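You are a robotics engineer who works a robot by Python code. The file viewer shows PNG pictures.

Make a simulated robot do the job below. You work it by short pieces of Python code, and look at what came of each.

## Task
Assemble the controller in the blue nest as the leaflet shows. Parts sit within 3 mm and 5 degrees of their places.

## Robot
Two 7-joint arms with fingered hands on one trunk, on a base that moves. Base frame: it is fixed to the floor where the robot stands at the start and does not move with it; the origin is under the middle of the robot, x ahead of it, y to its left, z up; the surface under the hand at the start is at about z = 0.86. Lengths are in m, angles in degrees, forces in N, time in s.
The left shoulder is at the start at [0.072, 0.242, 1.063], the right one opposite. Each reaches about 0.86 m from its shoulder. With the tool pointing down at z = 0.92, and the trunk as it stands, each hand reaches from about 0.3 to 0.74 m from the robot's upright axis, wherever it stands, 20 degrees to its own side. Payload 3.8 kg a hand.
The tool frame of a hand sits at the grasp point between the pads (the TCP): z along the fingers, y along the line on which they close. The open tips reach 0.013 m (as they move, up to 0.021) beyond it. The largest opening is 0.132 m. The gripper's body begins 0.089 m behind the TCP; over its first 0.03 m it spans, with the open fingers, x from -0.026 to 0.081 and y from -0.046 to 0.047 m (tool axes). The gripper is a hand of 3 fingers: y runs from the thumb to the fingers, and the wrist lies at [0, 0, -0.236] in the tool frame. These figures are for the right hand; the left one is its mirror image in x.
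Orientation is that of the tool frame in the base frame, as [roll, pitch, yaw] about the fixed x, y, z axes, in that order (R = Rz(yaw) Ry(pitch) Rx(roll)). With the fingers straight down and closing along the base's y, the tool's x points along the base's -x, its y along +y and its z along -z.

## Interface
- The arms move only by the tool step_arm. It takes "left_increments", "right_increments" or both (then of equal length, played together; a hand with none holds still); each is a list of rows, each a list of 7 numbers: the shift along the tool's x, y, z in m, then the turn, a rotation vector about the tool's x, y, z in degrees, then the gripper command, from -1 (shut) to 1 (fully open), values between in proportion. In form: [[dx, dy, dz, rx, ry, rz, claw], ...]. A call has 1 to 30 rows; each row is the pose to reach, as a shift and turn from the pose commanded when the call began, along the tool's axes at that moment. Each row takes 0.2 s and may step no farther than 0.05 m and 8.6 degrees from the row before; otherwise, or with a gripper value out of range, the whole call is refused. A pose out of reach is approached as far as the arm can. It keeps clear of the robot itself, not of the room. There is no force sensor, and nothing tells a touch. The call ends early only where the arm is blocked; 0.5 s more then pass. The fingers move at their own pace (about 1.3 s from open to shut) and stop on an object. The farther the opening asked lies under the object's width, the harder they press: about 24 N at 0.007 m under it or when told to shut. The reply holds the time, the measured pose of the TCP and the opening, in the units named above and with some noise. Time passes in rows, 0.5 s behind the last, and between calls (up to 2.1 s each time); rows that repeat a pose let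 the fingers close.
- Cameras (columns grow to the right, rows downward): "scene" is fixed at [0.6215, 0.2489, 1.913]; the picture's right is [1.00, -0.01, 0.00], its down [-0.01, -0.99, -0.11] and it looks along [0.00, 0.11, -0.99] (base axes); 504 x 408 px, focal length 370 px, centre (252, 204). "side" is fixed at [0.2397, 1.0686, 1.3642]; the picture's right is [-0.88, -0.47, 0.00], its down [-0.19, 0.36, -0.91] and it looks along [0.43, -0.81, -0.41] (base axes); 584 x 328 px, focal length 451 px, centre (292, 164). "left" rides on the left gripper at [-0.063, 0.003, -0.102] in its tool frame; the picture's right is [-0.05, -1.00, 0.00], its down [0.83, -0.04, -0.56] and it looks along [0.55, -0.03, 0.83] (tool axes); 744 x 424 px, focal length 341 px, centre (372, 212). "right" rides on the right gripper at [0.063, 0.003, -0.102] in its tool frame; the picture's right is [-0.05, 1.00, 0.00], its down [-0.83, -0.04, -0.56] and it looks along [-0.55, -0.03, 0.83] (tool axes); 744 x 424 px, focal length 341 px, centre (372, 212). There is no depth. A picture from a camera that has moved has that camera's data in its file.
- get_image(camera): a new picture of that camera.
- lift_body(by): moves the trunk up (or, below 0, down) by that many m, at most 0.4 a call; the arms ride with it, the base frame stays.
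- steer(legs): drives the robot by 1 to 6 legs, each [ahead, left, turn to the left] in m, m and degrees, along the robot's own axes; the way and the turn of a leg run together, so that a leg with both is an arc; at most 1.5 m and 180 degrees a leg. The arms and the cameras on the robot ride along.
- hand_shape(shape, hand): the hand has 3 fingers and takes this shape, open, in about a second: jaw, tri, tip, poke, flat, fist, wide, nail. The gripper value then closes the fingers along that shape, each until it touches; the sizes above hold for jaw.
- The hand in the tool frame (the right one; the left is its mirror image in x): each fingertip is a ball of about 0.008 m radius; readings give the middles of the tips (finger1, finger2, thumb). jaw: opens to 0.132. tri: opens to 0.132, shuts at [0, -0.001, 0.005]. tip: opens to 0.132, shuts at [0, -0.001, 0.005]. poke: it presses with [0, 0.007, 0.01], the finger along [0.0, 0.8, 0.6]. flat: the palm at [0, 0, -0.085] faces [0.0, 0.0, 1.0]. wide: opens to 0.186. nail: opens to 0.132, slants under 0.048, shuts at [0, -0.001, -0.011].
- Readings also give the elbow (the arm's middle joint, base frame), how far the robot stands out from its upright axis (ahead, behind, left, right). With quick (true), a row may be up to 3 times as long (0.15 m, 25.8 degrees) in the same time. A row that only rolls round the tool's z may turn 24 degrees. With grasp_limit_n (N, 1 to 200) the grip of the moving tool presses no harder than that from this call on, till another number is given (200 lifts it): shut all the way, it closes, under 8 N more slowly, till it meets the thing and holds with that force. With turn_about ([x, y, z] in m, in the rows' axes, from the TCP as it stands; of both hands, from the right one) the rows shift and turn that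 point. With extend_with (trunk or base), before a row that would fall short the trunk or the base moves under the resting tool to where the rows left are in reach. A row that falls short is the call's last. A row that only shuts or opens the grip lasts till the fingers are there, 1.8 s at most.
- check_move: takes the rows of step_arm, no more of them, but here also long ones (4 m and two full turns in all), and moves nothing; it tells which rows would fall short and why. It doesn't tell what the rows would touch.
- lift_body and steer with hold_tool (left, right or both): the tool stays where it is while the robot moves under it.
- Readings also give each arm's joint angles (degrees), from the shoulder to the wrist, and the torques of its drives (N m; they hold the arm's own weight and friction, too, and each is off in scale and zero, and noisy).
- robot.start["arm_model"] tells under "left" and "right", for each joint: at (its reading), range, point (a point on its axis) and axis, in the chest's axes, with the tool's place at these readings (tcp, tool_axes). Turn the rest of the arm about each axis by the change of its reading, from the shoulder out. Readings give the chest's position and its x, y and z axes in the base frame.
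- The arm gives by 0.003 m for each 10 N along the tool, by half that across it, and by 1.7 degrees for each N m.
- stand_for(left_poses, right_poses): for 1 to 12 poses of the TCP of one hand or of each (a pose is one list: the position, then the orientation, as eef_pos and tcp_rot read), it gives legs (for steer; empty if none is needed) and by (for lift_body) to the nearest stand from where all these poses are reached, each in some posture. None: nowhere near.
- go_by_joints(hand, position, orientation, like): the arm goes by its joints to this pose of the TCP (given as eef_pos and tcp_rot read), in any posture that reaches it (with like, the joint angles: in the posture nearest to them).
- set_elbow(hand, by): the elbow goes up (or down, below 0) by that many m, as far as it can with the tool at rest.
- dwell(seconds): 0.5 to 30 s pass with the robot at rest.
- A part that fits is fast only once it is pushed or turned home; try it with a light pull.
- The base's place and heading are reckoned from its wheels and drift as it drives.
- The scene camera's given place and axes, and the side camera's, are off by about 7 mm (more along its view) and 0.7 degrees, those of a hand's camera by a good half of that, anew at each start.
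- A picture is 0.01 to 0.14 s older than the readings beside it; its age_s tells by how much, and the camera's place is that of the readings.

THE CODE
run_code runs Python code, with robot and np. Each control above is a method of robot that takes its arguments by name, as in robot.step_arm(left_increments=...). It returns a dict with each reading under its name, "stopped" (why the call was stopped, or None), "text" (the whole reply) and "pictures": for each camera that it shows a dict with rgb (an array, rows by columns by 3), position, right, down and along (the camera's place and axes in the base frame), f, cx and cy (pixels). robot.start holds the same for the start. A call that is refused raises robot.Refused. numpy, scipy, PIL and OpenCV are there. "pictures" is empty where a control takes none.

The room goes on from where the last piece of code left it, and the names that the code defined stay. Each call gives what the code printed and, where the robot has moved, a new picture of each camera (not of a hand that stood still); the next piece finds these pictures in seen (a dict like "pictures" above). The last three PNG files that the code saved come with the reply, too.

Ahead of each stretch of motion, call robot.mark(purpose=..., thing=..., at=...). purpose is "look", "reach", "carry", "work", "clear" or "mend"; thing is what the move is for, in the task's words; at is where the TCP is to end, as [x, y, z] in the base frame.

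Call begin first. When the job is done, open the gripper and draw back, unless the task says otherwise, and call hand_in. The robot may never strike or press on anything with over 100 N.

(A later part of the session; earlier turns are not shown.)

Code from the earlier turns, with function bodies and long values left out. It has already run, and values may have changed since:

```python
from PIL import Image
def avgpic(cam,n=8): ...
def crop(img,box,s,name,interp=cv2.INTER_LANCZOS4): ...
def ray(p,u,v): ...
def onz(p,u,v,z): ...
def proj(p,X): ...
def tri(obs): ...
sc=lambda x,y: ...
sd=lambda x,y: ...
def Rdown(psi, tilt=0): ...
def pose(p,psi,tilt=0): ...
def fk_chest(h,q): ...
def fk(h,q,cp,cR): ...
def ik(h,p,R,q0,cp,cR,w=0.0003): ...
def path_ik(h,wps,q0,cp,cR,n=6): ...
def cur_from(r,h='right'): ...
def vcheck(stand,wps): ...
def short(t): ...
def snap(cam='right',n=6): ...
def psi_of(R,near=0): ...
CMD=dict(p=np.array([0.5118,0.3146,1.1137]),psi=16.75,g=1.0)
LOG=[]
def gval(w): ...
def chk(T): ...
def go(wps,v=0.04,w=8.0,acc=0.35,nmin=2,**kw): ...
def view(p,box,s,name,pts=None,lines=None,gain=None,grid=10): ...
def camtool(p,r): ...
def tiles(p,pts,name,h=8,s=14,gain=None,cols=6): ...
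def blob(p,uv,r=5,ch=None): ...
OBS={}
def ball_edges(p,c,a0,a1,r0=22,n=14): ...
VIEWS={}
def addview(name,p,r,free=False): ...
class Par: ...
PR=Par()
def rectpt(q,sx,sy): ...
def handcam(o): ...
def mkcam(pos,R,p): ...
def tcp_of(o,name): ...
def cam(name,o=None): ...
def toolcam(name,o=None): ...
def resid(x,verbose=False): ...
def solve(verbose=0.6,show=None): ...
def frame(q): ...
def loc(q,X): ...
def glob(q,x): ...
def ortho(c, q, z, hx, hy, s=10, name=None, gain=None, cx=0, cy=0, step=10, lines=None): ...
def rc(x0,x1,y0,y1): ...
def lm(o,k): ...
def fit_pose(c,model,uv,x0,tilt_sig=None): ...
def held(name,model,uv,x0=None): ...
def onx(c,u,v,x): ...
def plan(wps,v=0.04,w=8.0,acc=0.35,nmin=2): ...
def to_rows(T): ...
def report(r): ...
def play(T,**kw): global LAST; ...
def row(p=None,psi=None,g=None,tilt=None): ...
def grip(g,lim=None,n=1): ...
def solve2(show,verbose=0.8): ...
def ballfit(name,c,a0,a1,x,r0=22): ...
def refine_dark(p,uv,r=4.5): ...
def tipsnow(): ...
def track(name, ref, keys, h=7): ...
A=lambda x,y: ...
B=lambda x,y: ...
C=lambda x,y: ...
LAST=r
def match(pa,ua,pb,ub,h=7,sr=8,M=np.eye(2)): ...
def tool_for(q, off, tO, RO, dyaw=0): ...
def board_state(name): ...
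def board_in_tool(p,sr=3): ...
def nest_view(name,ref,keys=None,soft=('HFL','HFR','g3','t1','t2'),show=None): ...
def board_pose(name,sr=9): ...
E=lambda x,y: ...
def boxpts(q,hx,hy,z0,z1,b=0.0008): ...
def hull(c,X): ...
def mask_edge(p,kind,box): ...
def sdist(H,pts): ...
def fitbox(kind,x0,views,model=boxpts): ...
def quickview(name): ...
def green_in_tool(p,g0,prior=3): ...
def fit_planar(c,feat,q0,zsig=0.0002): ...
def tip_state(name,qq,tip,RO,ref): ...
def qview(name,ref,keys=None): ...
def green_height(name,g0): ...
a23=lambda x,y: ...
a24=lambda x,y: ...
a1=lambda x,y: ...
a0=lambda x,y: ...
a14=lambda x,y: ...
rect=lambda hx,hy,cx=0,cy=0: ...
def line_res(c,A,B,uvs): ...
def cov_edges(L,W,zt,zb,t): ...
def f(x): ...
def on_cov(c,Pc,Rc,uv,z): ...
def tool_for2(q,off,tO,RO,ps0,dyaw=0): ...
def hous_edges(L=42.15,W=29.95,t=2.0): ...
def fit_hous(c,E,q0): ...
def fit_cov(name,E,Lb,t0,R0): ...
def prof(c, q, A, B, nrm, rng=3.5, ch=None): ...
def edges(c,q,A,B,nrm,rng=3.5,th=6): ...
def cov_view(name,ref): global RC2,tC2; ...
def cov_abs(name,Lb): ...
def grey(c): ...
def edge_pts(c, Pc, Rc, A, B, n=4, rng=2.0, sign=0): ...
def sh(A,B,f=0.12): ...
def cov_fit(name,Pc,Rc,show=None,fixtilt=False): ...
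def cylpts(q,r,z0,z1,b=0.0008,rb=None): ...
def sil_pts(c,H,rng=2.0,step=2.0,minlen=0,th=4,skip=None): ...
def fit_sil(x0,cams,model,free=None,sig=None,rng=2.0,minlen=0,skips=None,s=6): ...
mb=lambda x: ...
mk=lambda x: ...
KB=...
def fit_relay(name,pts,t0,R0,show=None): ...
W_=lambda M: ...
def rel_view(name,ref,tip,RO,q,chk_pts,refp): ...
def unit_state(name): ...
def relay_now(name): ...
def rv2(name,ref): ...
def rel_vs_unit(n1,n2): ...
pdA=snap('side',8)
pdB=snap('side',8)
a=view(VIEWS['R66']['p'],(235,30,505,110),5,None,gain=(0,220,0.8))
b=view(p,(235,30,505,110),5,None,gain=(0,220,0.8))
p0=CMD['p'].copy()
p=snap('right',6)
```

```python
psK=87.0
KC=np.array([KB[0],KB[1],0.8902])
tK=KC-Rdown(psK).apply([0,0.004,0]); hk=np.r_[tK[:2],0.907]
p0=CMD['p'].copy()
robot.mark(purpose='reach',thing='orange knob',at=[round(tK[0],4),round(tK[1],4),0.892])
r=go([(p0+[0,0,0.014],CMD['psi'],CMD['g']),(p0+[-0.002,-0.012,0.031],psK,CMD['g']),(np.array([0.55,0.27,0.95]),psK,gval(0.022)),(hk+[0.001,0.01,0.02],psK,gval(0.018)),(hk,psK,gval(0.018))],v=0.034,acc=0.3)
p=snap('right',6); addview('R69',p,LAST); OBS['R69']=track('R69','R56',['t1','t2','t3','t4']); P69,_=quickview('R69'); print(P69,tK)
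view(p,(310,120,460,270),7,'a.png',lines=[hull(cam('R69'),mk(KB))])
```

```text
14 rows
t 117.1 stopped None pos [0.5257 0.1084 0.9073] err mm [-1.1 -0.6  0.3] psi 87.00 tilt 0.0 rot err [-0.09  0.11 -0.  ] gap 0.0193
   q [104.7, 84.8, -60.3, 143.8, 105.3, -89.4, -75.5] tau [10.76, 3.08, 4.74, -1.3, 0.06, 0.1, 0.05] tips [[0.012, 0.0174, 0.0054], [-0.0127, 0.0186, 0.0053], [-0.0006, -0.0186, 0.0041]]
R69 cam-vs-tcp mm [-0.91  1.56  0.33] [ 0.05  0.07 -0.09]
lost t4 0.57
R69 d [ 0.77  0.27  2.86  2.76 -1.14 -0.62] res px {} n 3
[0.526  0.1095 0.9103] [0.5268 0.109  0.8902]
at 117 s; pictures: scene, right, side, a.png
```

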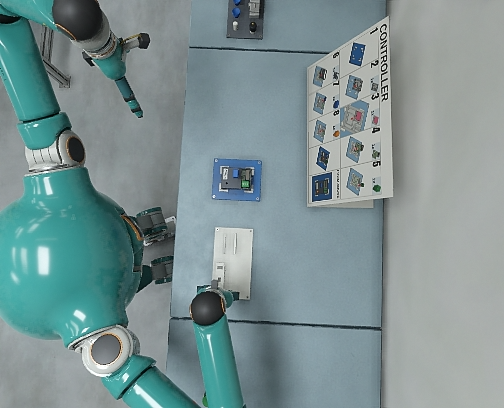

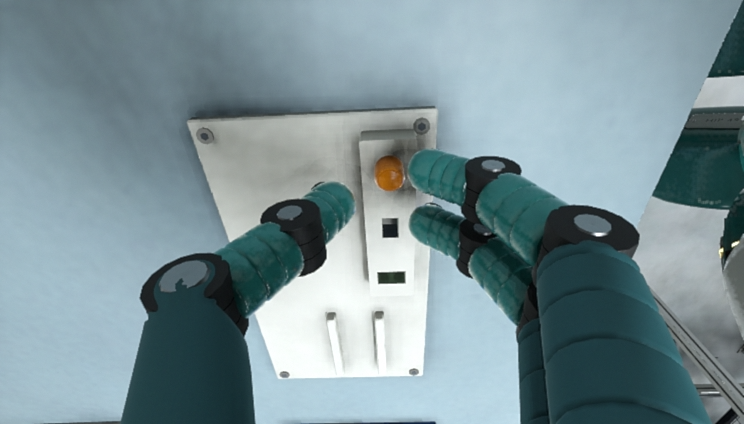

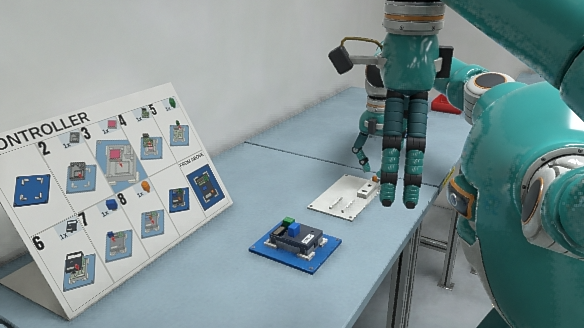

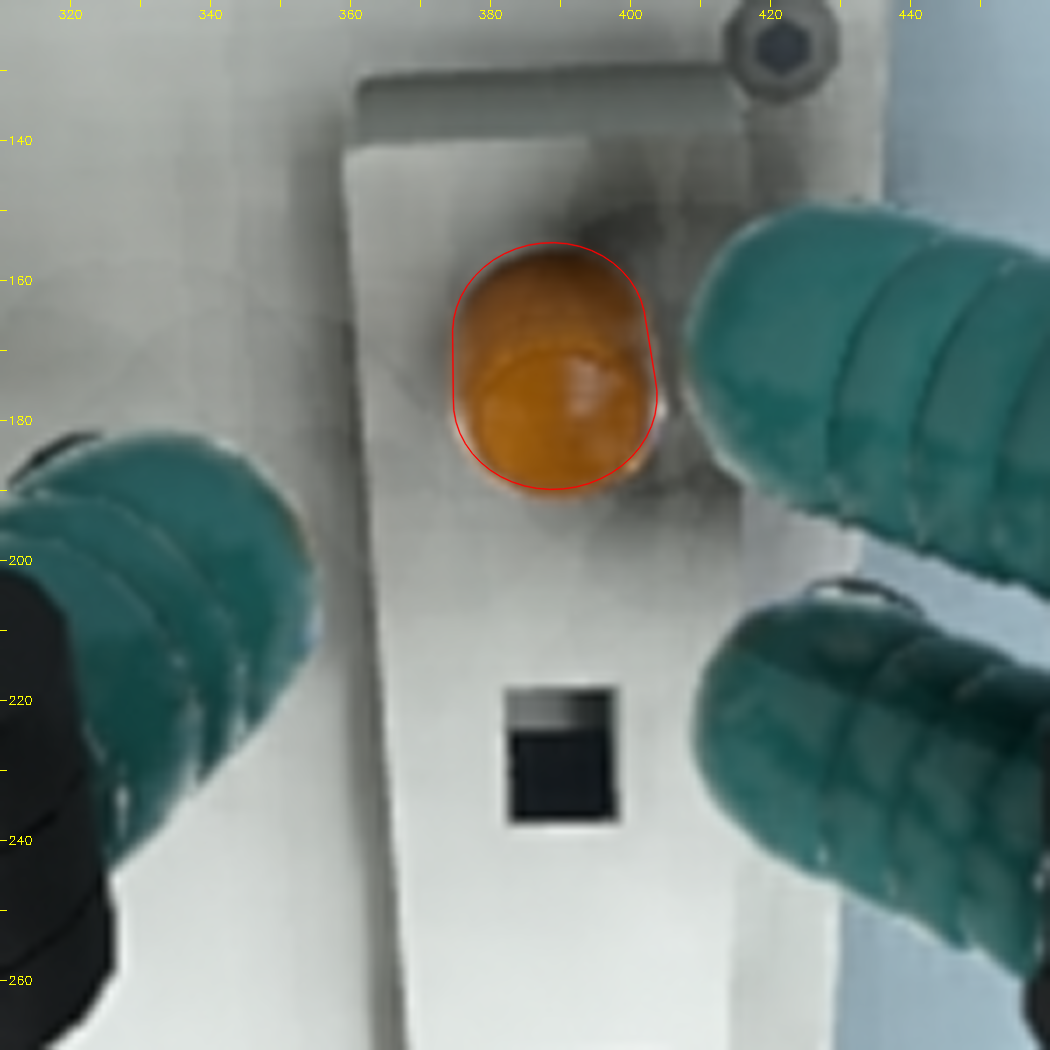

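```python
print(OBS['R69'])
o=dict(t1=refine_dark(p,(413.5,372),2.5),t2=refine_dark(p,(284.5,374.5),2.5),t3=refine_dark(p,(204.7,135.7),4.5),t4=refine_dark(p,(421.6,126.4),4.5))
tiles(p,o,'b.png',h=12,s=9,cols=4)
OBS['R69']=o; P69,_=quickview('R69'); print(P69)
c=cam('R69'); print({k:np.round(proj(c,lm(PR.v,k))-o[k],2) for k in o})
view(p,(350,140,430,245),9,'a.png',lines=[hull(cam('R69'),mk(KB))])
```

```text
{'t1': (np.float64(413.9420357814216), np.float64(371.65637122490307)), 't2': (np.float64(284.2403459371126), np.float64(374.8910042698219)), 't3': (np.float64(204.6395008159327), np.float64(136.58631432912355))}
R69 d [ 0.76  0.21  2.49  2.65 -3.72 -0.11] res px {'t2': [-0.1, 0.7]} n 4
[0.526  0.1094 0.91  ]
{'t1': array([-0.12, -0.19]), 't2': array([-0.14,  0.68]), 't3': array([0.02, 0.15]), 't4': array([ 0.04, -0.19])}
at 117 s; pictures: b.png, a.png
```

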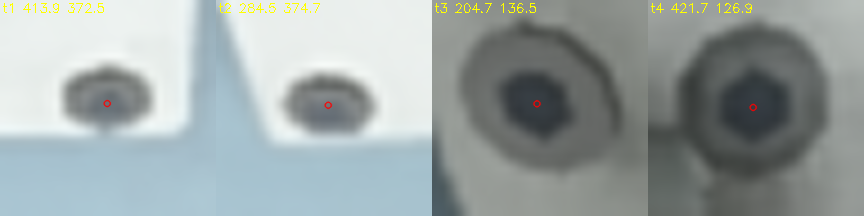

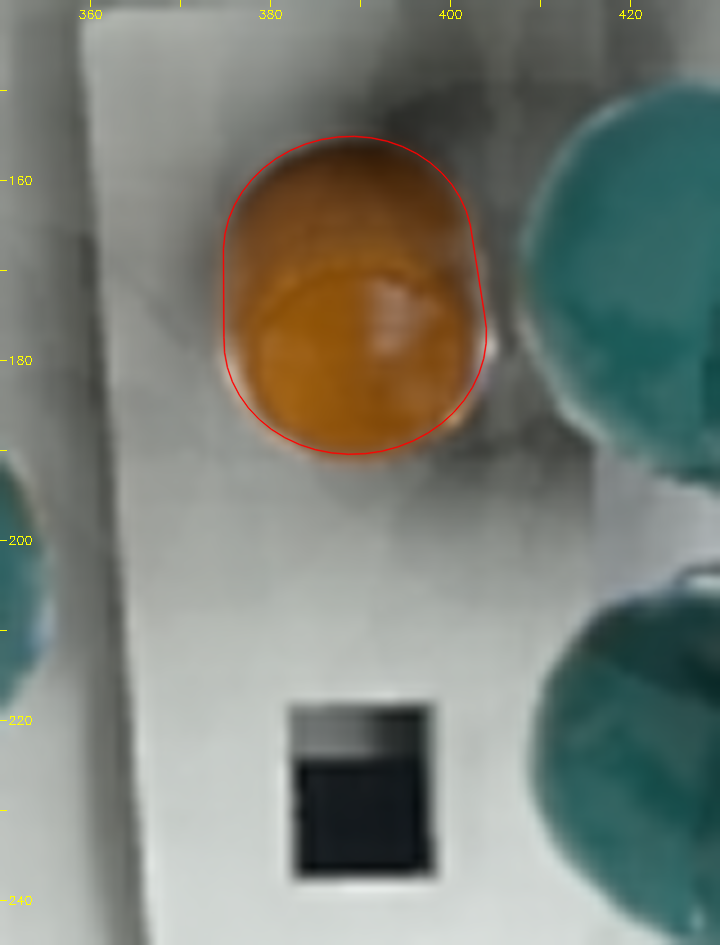

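```python
import time,datetime; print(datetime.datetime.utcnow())
im=grey(VIEWS['R54']['p'])
def vedge(im,u,v0,r=6):
    col=im[v0-r:v0+r+1,u-3:u+4].mean(1); g=np.abs(np.diff(col)); j=g.argmax(); w=g[max(j-2,0):j+3]; return v0-r+1+(np.arange(max(j-2,0),max(j-2,0)+len(w))*w).sum()/w.sum()
us=[10,30,50,70,230,260,290,320,350,380,410,440,470,500,530,550]
vs=np.array([vedge(im,u,int(392-9*u/560)) for u in us]); pf_=np.polyfit(us,vs,1); print(np.round(vs-np.polyval(pf_,us),2))
print(PR.v['X'])
for n in ['R9','R10','R12','R17','R24','R32','R33','R34','R35','R55','R56','R57','R69']:
    print(n,np.round(PR.v['d'+n]*1000,2),np.round(VIEWS[n]['P'],3),[k for k in OBS[n] if k[0]=='t'])
print([x['pictures']['right']['position'] for x in p['rs']][:3],p['rs'][0]['text'][:300])
print(LAST['text'])
```

```text
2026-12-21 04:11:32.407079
[ 0.1   0.28  0.45  0.02 -0.33  0.06 -0.37 -0.24 -0.23 -0.15 -0.69 -0.27 -0.36 -0.31  2.08 -0.05]
[ 0.0026 -0.003  -0.0015  0.0058 -0.0034  0.0006]
R9 [-0.62 -0.08  0.02 -0.63  0.38 -1.68] [0.574 0.128 0.933] ['t3']
R10 [ 0.1  -0.6  -0.01 -0.88  0.86 -0.95] [0.571 0.13  0.888] ['t2']
R12 [0.01 0.86 0.11 0.3  0.51 0.87] [0.57  0.128 0.91 ] ['t2', 'tanNR', 'tanNL', 'tanFL', 'tanFR']
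Traceback (most recent call last):
  File "code130", line 9, in <module>
    print(n,np.round(PR.v['d'+n]*1000,2),np.round(VIEWS[n]['P'],3),[k for k in OBS[n] if k[0]=='t'])
                     ~~~~^^^^^^^
KeyError: 'dR17'
at 117 s; pictures: none, as the robot has not moved
```

```python
KB2,im=fit_sil([KB[0],KB[1],KB[2],KB[3],0.8902,0.0008],[cam(n) for n in ['R12','R55','R56','R69']],mk,free=[0,1,2,3,4]); Image.fromarray(im).save('b.png')
tK=np.r_[KB2[:2],0]-Rdown(psK).apply([0,0.004,0]); print(tK)
tg=CMD['p']+np.r_[0.6*(tK-P69)[:2],-0.016]
r=go([(tg,psK,gval(0.016))],v=0.008)
p=snap('right',6); addview('R70',p,LAST); OBS['R70']=track('R70','R69',['t1','t2','t3','t4']); P70,_=quickview('R70'); print(P70,tK)
view(p,(330,140,450,260),8,'a.png',lines=[hull(cam('R70'),mk(KB2))])
```

```text
[522.7  109.26   6.06 880.18 889.2    0.8 ] rms 0.47 n 227
[0.5267 0.109  0.    ]
4 rows
t 118.3 stopped None pos [0.5252 0.1079 0.8908] err mm [-2.  -0.9 -0.2] psi 87.00 tilt 0.0 rot err [0. 0. 0.] gap 0.0162
   q [85.2, 77.7, -42.6, 143.7, 99.5, -98.2, -73.5] tau [8.94, 4.33, 3.65, -0.89, -0.06, -0.12, 0.03] tips [[0.0118, 0.0167, 0.0053], [-0.0117, 0.0157, 0.0044], [0.0002, -0.0174, 0.0037]]
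R70 cam-vs-tcp mm [0.   1.55 1.09] [-0.    0.05  0.02]
lost t4 0.76
R70 d [ 0.5  -0.1   0.72  2.14 -1.4  -1.51] res px {} n 3
[0.5257 0.1086 0.8921] [0.5267 0.109  0.    ]
at 118 s; pictures: scene, right, side, b.png, a.png
```

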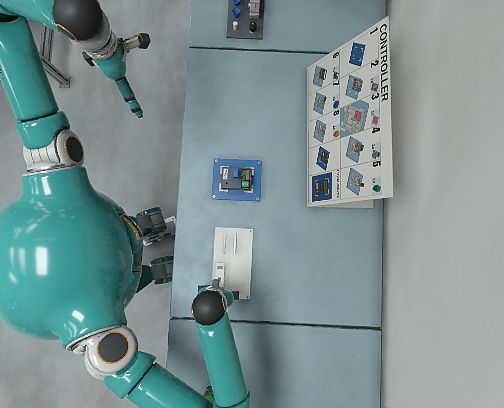

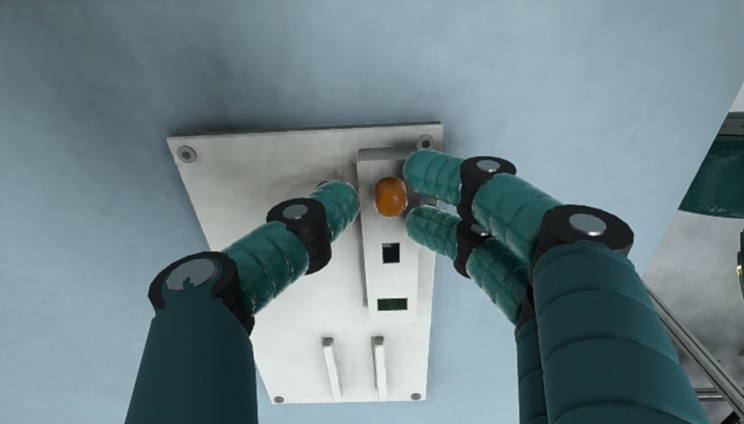

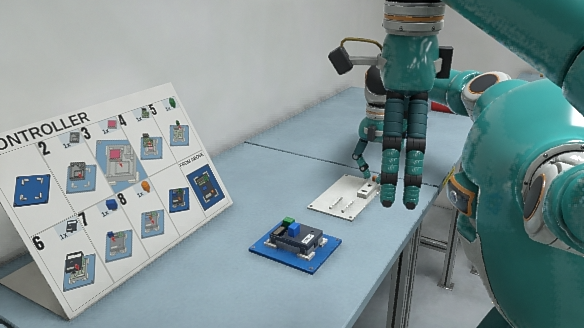

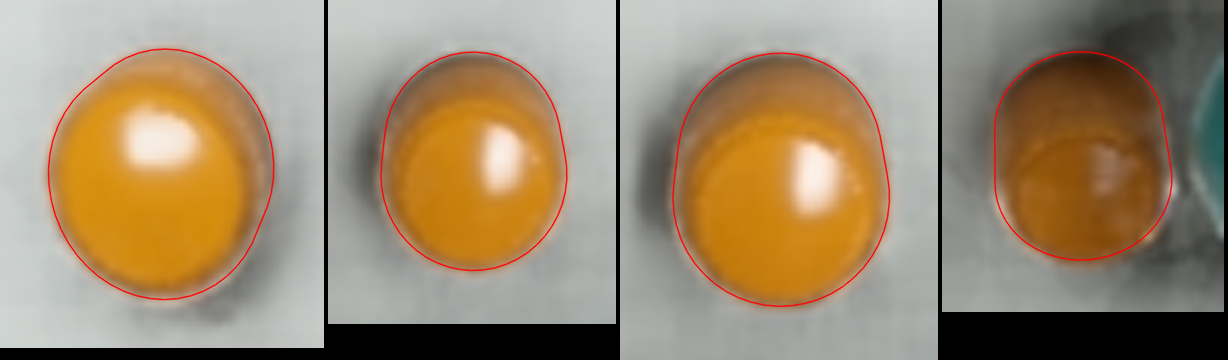

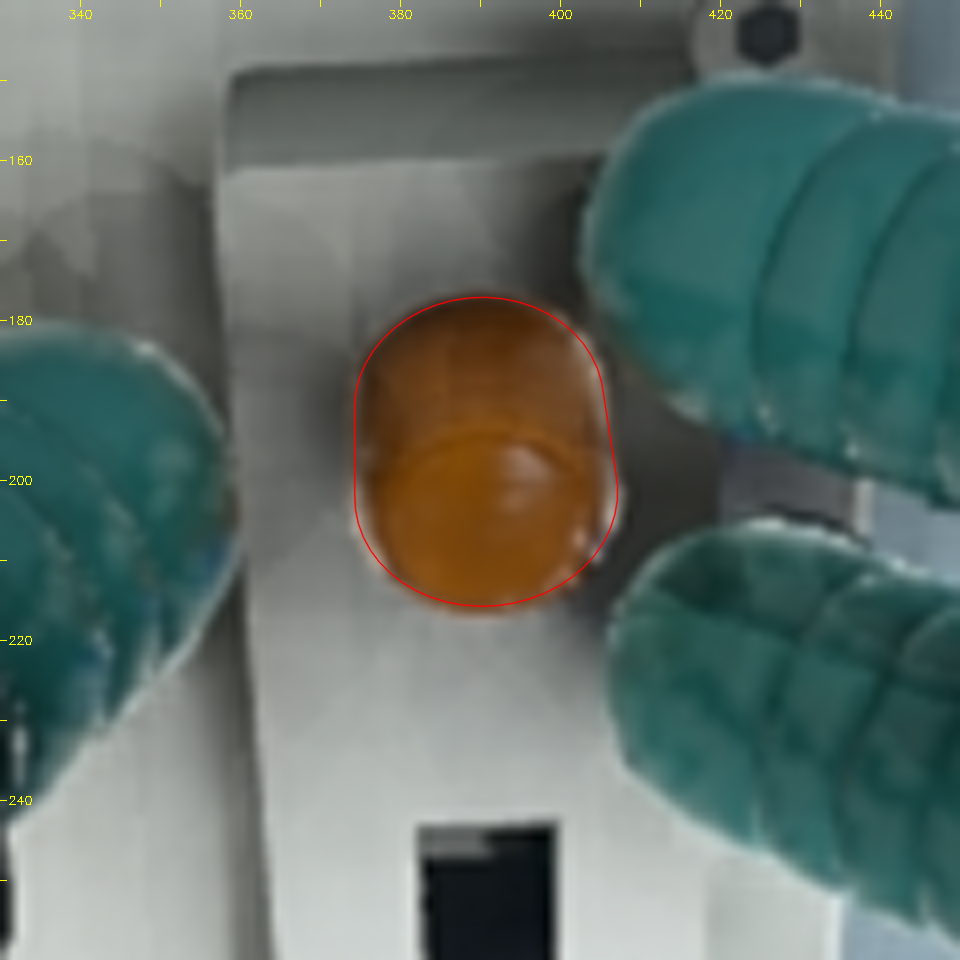

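```python
OBS['R70']['t4']=refine_dark(p,(426,144.3),4.5); P70,_=quickview('R70'); print(P70)
d=np.r_[0.65*(tK-P70)[:2],0]
r=play(np.array([row(p=CMD['p']+d,g=gval(0.013)),row(p=CMD['p']+d,g=gval(0.011))]))
p=snap('right',6); addview('R71',p,LAST); OBS['R71']=track('R71','R70',['t1','t2','t3','t4']); P71,_=quickview('R71'); print(P71,tK)
KB3=KB2.copy(); KB3[3]=0.8797; KB3[4]=0.8899
view(p,(330,140,450,260),8,'a.png',lines=[hull(cam('R71'),mk(KB3))])
```

```text
R70 d [ 0.43 -0.09  0.83  1.67 -1.4  -1.9 ] res px {} n 4
[0.5256 0.1086 0.8922]
t 119.2 stopped None pos [0.5272 0.1076 0.8907] err mm [-0.7 -1.5 -0.3] psi 87.00 tilt 0.0 rot err [-0.09  0.2   0.1 ] gap 0.0111
   q [85.2, 77.7, -42.6, 143.6, 99.5, -98.2, -73.8] tau [9.63, 5.43, 4.33, -1.29, -0.48, -0.04, 0.09] tips [[0.0129, 0.0098, 0.0044], [-0.0115, 0.0164, 0.0059], [-0.0002, -0.011, 0.0018]]
R71 cam-vs-tcp mm [-1.91  0.64  1.31] [ 0.02 -0.1  -0.07]
R71 d [-0.47  0.62  0.29  2.13 -1.15 -0.11] res px {} n 4
[0.5258 0.1085 0.8917] [0.5267 0.109  0.    ]
at 119 s; pictures: scene, right, side, a.png
```

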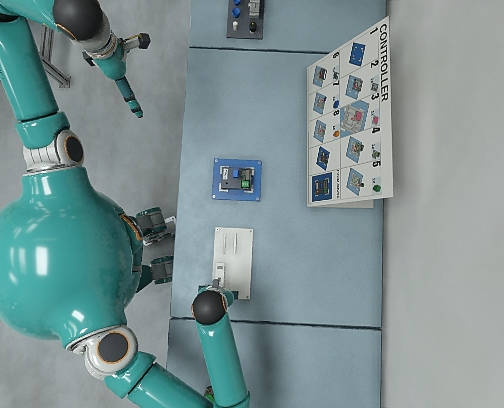

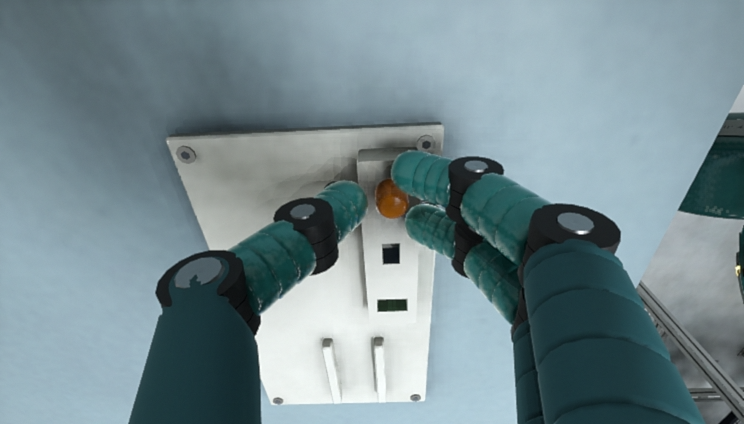

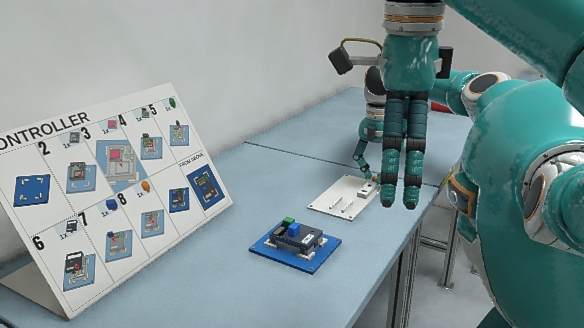

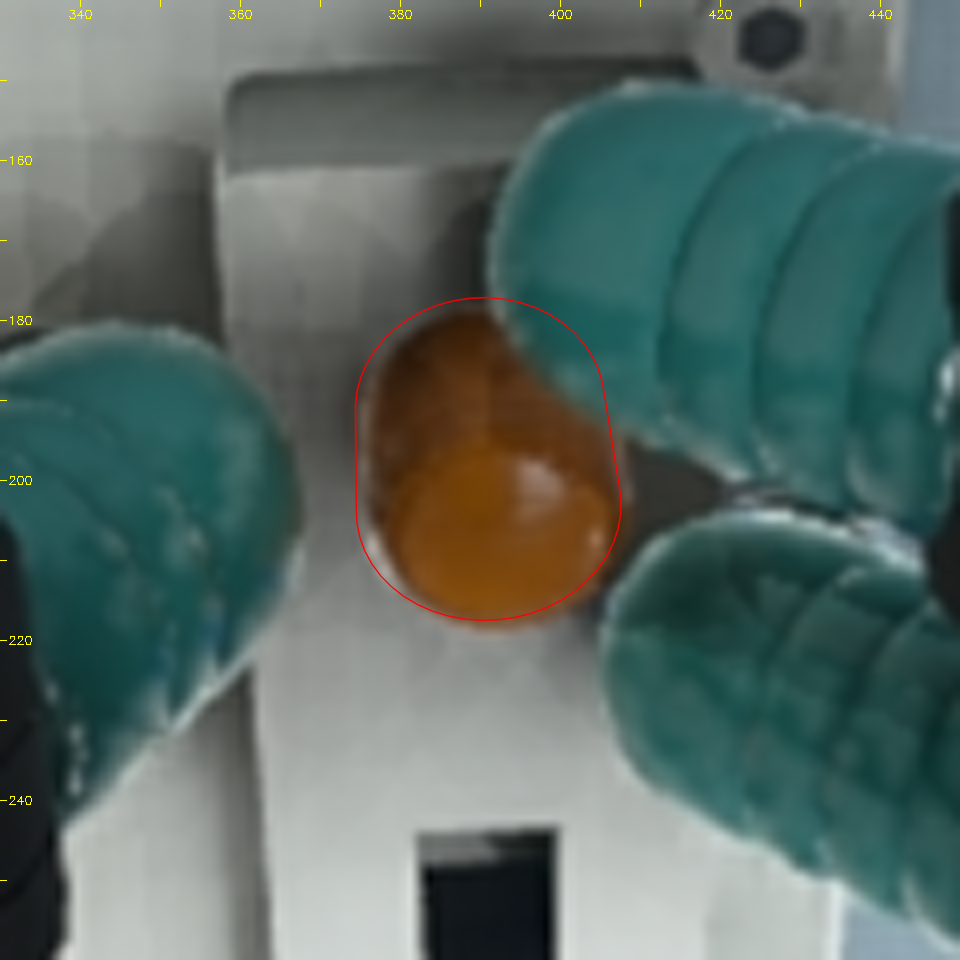

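```python
robot.mark(purpose='mend',thing='orange knob',at=[0.5267,0.1091,0.8926])
r=play(np.array([row(p=CMD['p']+[0,0,0.001],g=gval(0.016))]*2))
p=snap('right',6); addview('R72',p,LAST); OBS['R72']=track('R72','R70',['t1','t2','t3','t4']); P72,_=quickview('R72'); print(P72,tK)
view(p,(330,140,450,260),8,'a.png',lines=[hull(cam('R72'),mk(KB3))])
```

```text
t 120.2 stopped None pos [0.5272 0.1088 0.8927] err mm [-0.7 -0.3  0.7] psi 87.00 tilt 0.0 rot err [-0.1   0.01  0.1 ] gap 0.0172
   q [85.4, 77.7, -42.6, 143.6, 99.6, -98.3, -73.6] tau [9.29, 5.44, 4.7, -1.04, -0.41, 0.05, 0.03] tips [[0.0129, 0.0192, 0.0058], [-0.0121, 0.0174, 0.0066], [-0.0002, -0.0169, 0.0039]]
R72 cam-vs-tcp mm [-0.86  0.48  1.04] [ 0.05  0.05 -0.04]
R72 d [-0.69 -0.59 -0.72  0.94 -0.59 -1.53] res px {} n 4
[0.5261 0.1085 0.8925] [0.5267 0.109  0.    ]
at 120 s; pictures: scene, right, side, a.png
```

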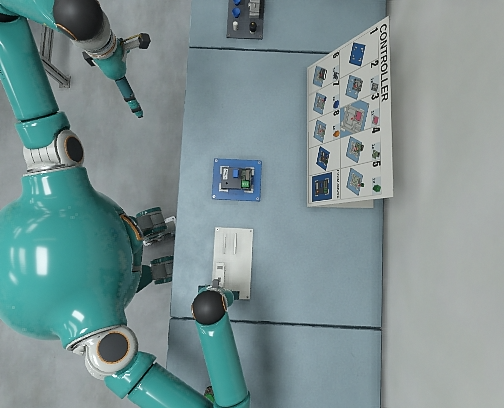

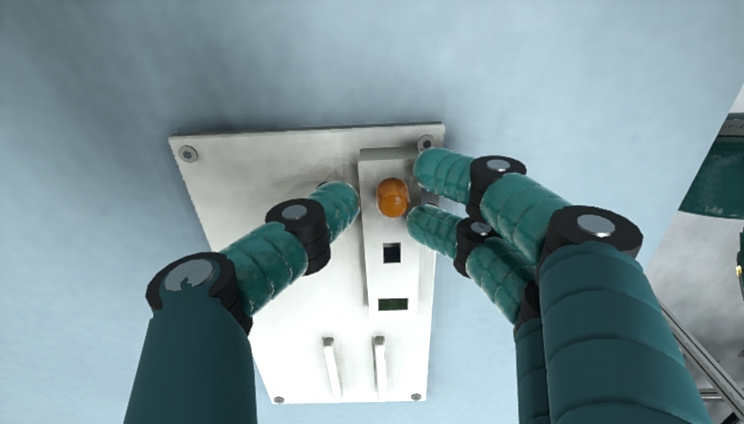

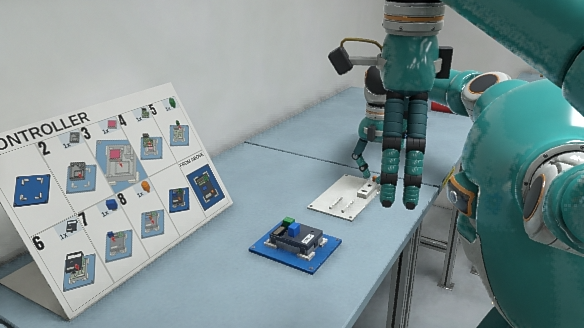

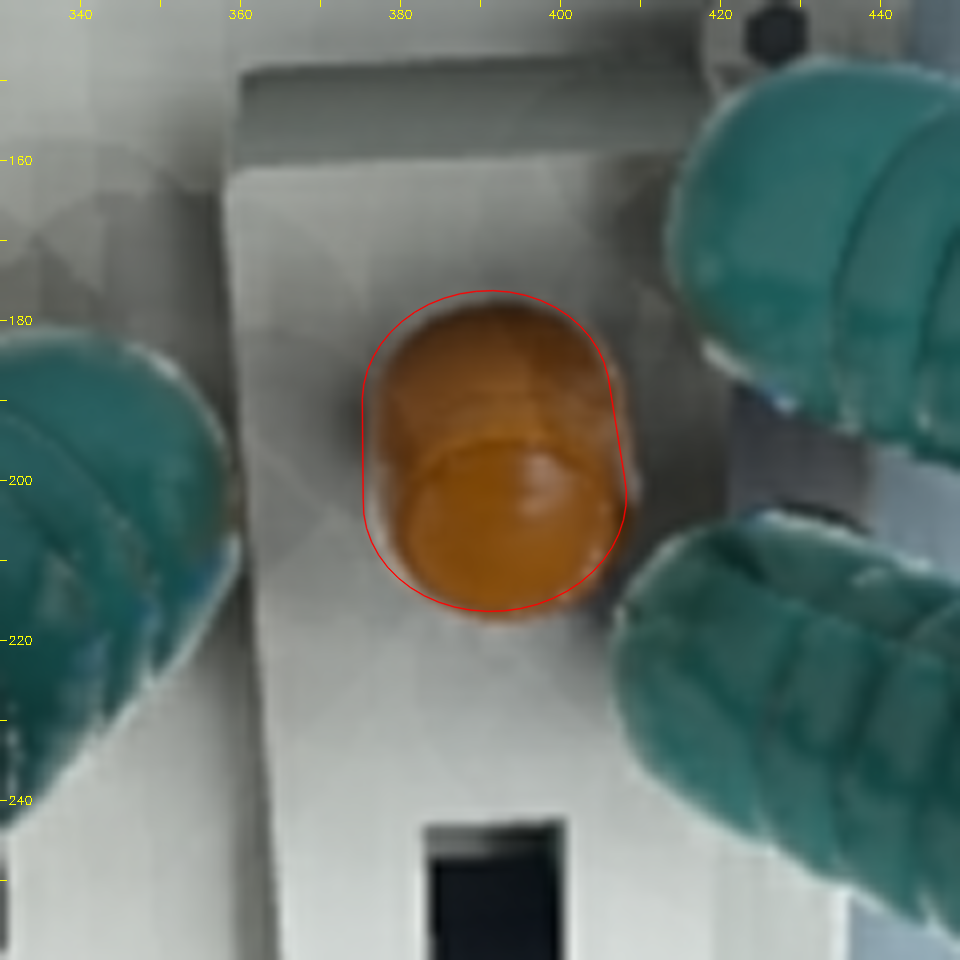

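```python
KB4,im=fit_sil([0.5221,0.1097,KB3[2],KB3[3],KB3[4],0.0008],[cam('R72')],mk,free=[0,1],skips=[lambda P:P[0]>402])
tK=np.r_[KB4[:2],0]-Rdown(psK).apply([0,0.004,0]); print(tK)
r=play(np.array([row(p=CMD['p']+[-0.0002,0.0006,0.0009])]*2))
p=snap('right',6); addview('R73',p,LAST); OBS['R73']=track('R73','R70',['t1','t2','t3','t4']); P73,_=quickview('R73'); print(P73,tK)
view(p,(330,140,450,260),8,'a.png',lines=[hull(cam('R73'),mk(KB4))])
```

```text
[521.96 109.84   6.06 879.7  889.9    0.8 ] rms 0.46 n 39
[0.526  0.1096 0.    ]
t 120.9 stopped None pos [0.5276 0.1089 0.893 ] err mm [-0.1 -0.8  0.1] psi 87.00 tilt 0.0 rot err [-0.1   0.01  0.  ] gap 0.0162
   q [85.4, 77.8, -42.6, 143.6, 99.7, -98.3, -73.6] tau [9.66, 4.87, 4.44, -0.83, -0.1, -0.03, 0.05] tips [[0.0127, 0.0177, 0.0064], [-0.0115, 0.0151, 0.0047], [-0.0002, -0.0169, 0.0039]]
R73 cam-vs-tcp mm [-0.92  0.39  1.15] [ 0.06  0.02 -0.01]
R73 d [-0.62 -0.52 -0.78  1.   -0.18 -1.12] res px {} n 4
[0.5265 0.1086 0.8928] [0.526  0.1096 0.    ]
at 121 s; pictures: scene, side, a.png
```

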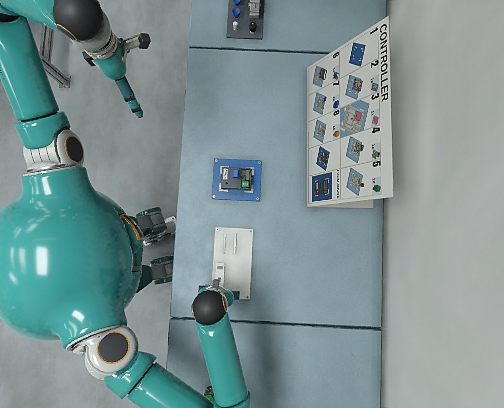

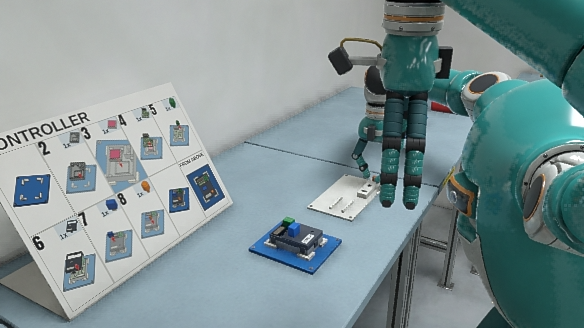

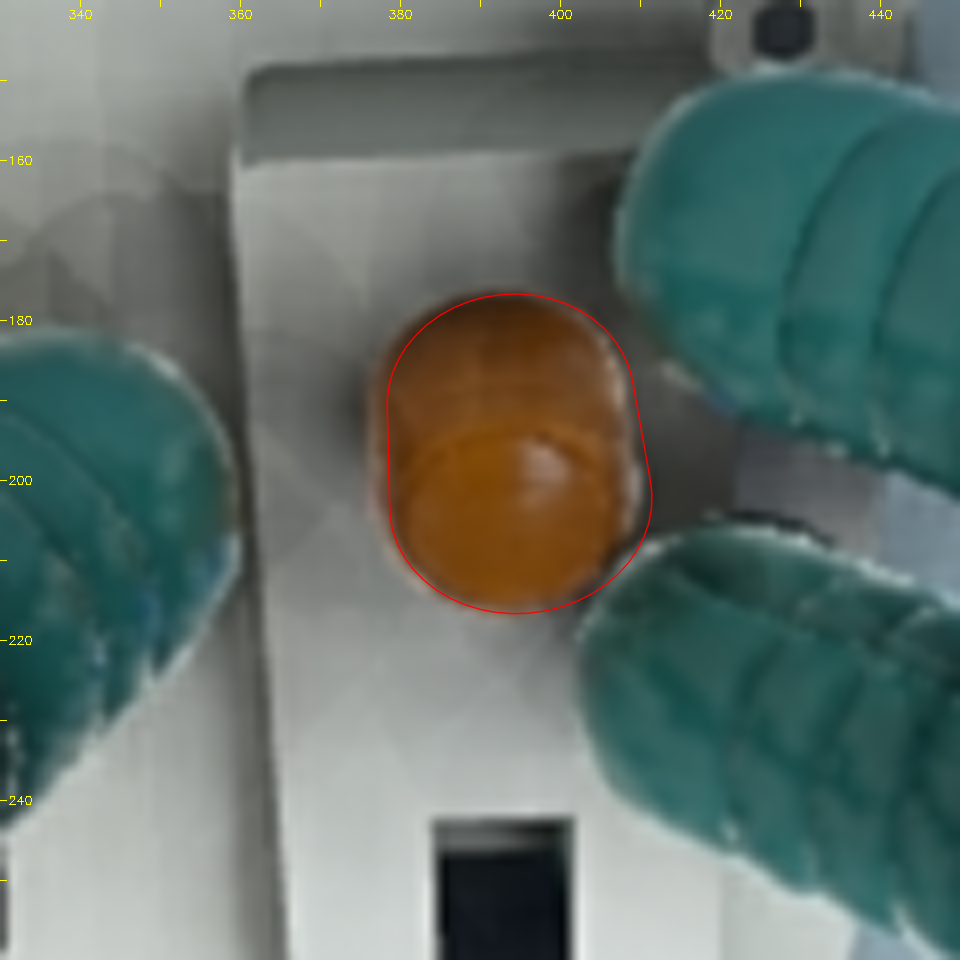

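```python
r=play(np.array([row(p=CMD['p']+[-0.0001,0.0003,0.0009])]*2))
p=snap('right',6); addview('R74',p,LAST); OBS['R74']=track('R74','R70',['t1','t2','t3','t4']); P74,_=quickview('R74')
KB4,im=fit_sil([0.5225,0.1094,KB3[2],KB3[3],KB3[4],0.0008],[cam('R74')],mk,free=[0,1],skips=[lambda P:P[0]>402])
tK=np.r_[KB4[:2],0]-Rdown(psK).apply([0,0.004,0]); print(P74,tK)
view(p,(330,140,450,260),8,'a.png',lines=[hull(cam('R74'),mk(KB4))])
```

```text
t 121.7 stopped None pos [0.5274 0.1092 0.8934] err mm [-0.2 -0.8 -0.4] psi 87.00 tilt 0.0 rot err [-0.11 -0.19  0.1 ] gap 0.0162
   q [85.6, 77.8, -42.5, 143.6, 99.9, -98.4, -73.6] tau [9.04, 4.93, 4.21, -0.51, 0.05, 0.1, 0.03] tips [[0.0118, 0.0147, 0.0051], [-0.0119, 0.0168, 0.0047], [-0.0002, -0.0169, 0.0039]]
R74 cam-vs-tcp mm [-1.85  0.52  0.47] [ 0.09  0.22 -0.08]
R74 d [-0.08 -0.97  0.13  1.54 -1.31 -1.7 ] res px {} n 4
[522.37 109.39   6.06 879.7  889.9    0.8 ] rms 0.56 n 38
[0.5264 0.1085 0.8938] [0.5264 0.1092 0.    ]
at 122 s; pictures: scene, side, a.png
```

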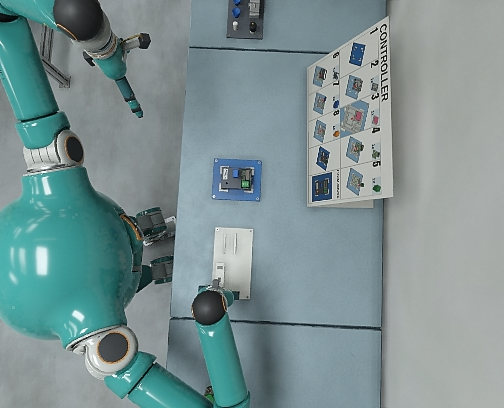

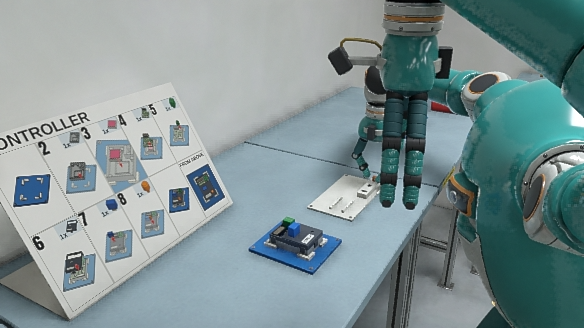

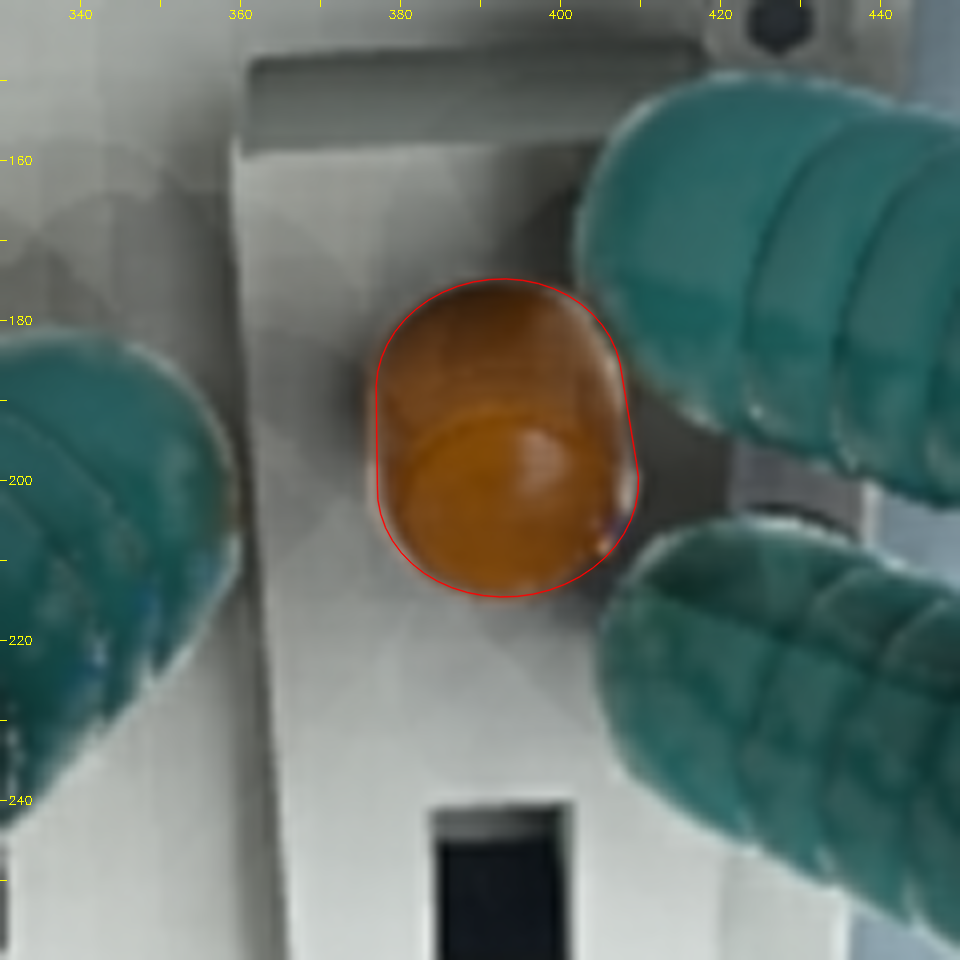

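```python
robot.mark(purpose='reach',thing='orange knob',at=[0.5264,0.1092,0.8936])
t2=CMD['p']+[0,0.0004,0]
r=play(np.array([row(p=t2,g=-1),row(p=t2,g=-1)]),grasp_limit_n=5)
p=snap('right',6); addview('R75',p,LAST); OBS['R75']=track('R75','R70',['t1','t2','t3','t4']); P75,_=quickview('R75'); print(P75)
view(p,(330,140,450,260),8,'a.png',lines=[hull(cam('R75'),mk(KB4))])
```

```text
t 123.1 stopped None pos [0.5271 0.1091 0.8933] err mm [-0.5 -1.3 -0.5] psi 87.00 tilt 0.0 rot err [-0.11 -0.19  0.1 ] gap 0.0009
   q [85.7, 77.5, -42.6, 143.5, 99.8, -98.5, -73.4] tau [9.09, 4.52, 4.27, -0.54, 0.09, 0.08, 0.01] tips [[0.0118, 0.0091, 0.0053], [-0.0122, 0.0057, 0.0042], [0.0002, -0.0091, 0.0035]]
R75 cam-vs-tcp mm [0.02 0.94 2.32] [ 0.04  0.28 -0.07]
lost t4 0.84
R75 d [-0.65 -0.06 -0.55  1.22 -0.49 -2.15] res px {} n 3
[0.5265 0.1095 0.8939]
at 123 s; pictures: scene, right, side, a.png
```

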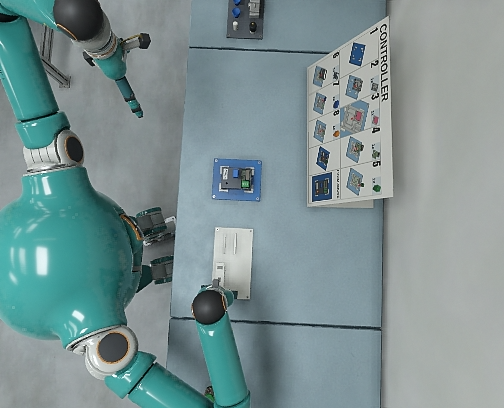

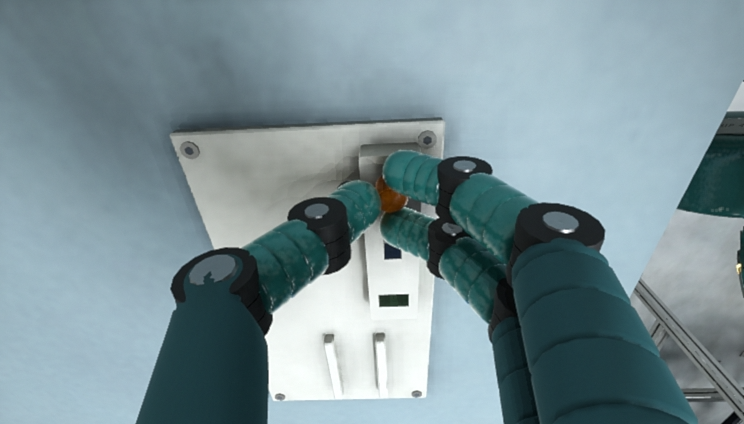

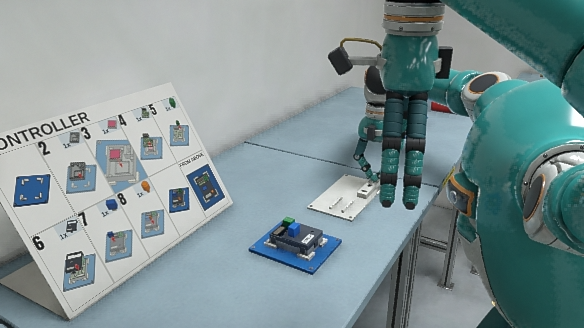

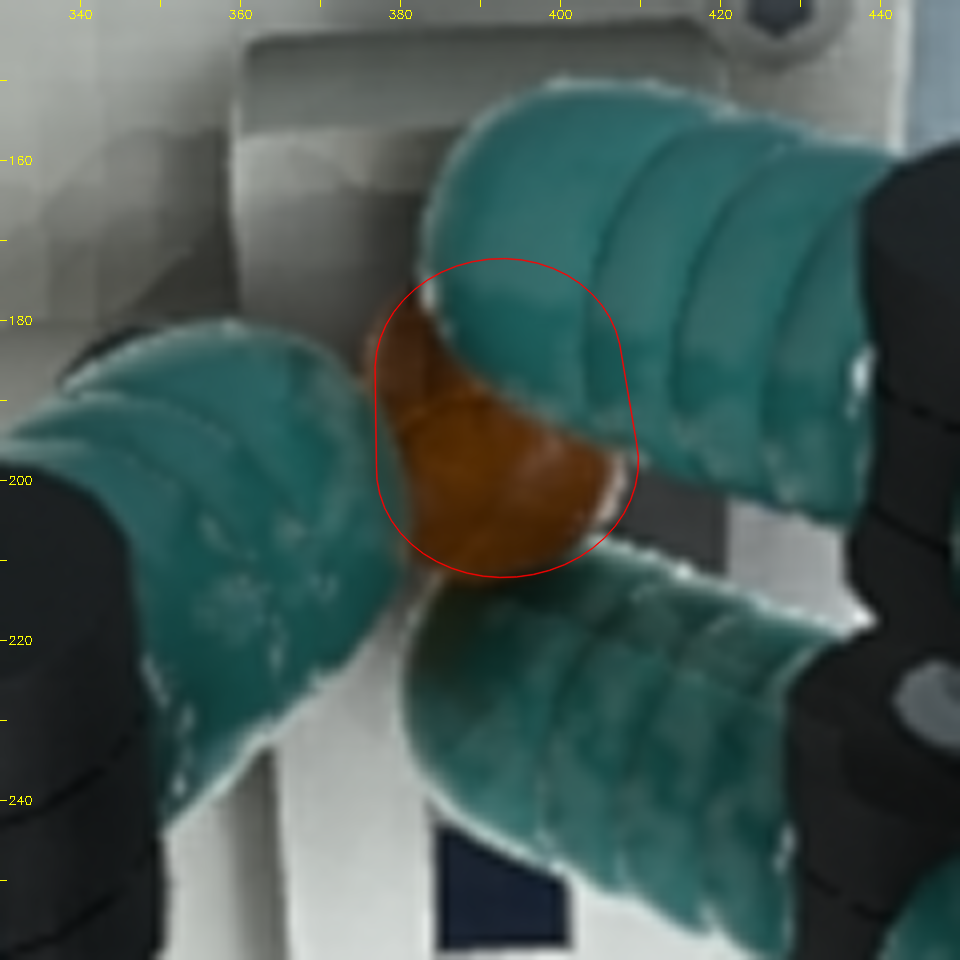

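```python
robot.mark(purpose='carry',thing='orange knob',at=[0.5508,0.4115,0.911])
p0=CMD['p'].copy()
r=play(np.array([row(p=p0+[0,0,z]) for z in (0.002,0.006,0.012,0.018,0.022)]))
p=snap('right',6); addview('R76',p,LAST); OBS['R76']=track('R76','R69',['t1','t2','t3','t4']); P76,_=quickview('R76'); print(P76)
a=view(VIEWS['R75']['p'],(350,150,430,240),9,None,gain=(0,170,0.7));b=view(p,(350,150,430,240),9,None,gain=(0,170,0.7)); Image.fromarray(np.hstack([a,b])).save('a.png')
pd=snap('side',8); view(pd,(350,150,390,200),16,'b.png')
```

```text
t 124.5 stopped None pos [0.527  0.1098 0.9165] err mm [-0.6 -0.6  0.7] psi 87.00 tilt 0.0 rot err [-0.11 -0.19  0.1 ] gap 0.0008
   q [88.9, 77.9, -40.5, 142.5, 104.4, -100.3, -73.1] tau [9.64, 4.68, 4.27, -1.12, 0.1, 0.02, -0.01] tips [[0.0117, 0.0082, 0.0045], [-0.0122, 0.0057, 0.0042], [0.0002, -0.0091, 0.0035]]
R76 cam-vs-tcp mm [-0.28 -0.35  0.31] [ 0.12  0.15 -0.22]
lost t4 0.8
R76 d [-0.01  0.02  0.34  1.7  -0.88 -0.93] res px {} n 3
[0.5269 0.1096 0.917 ]
at 125 s; pictures: scene, right, side, a.png, b.png
```

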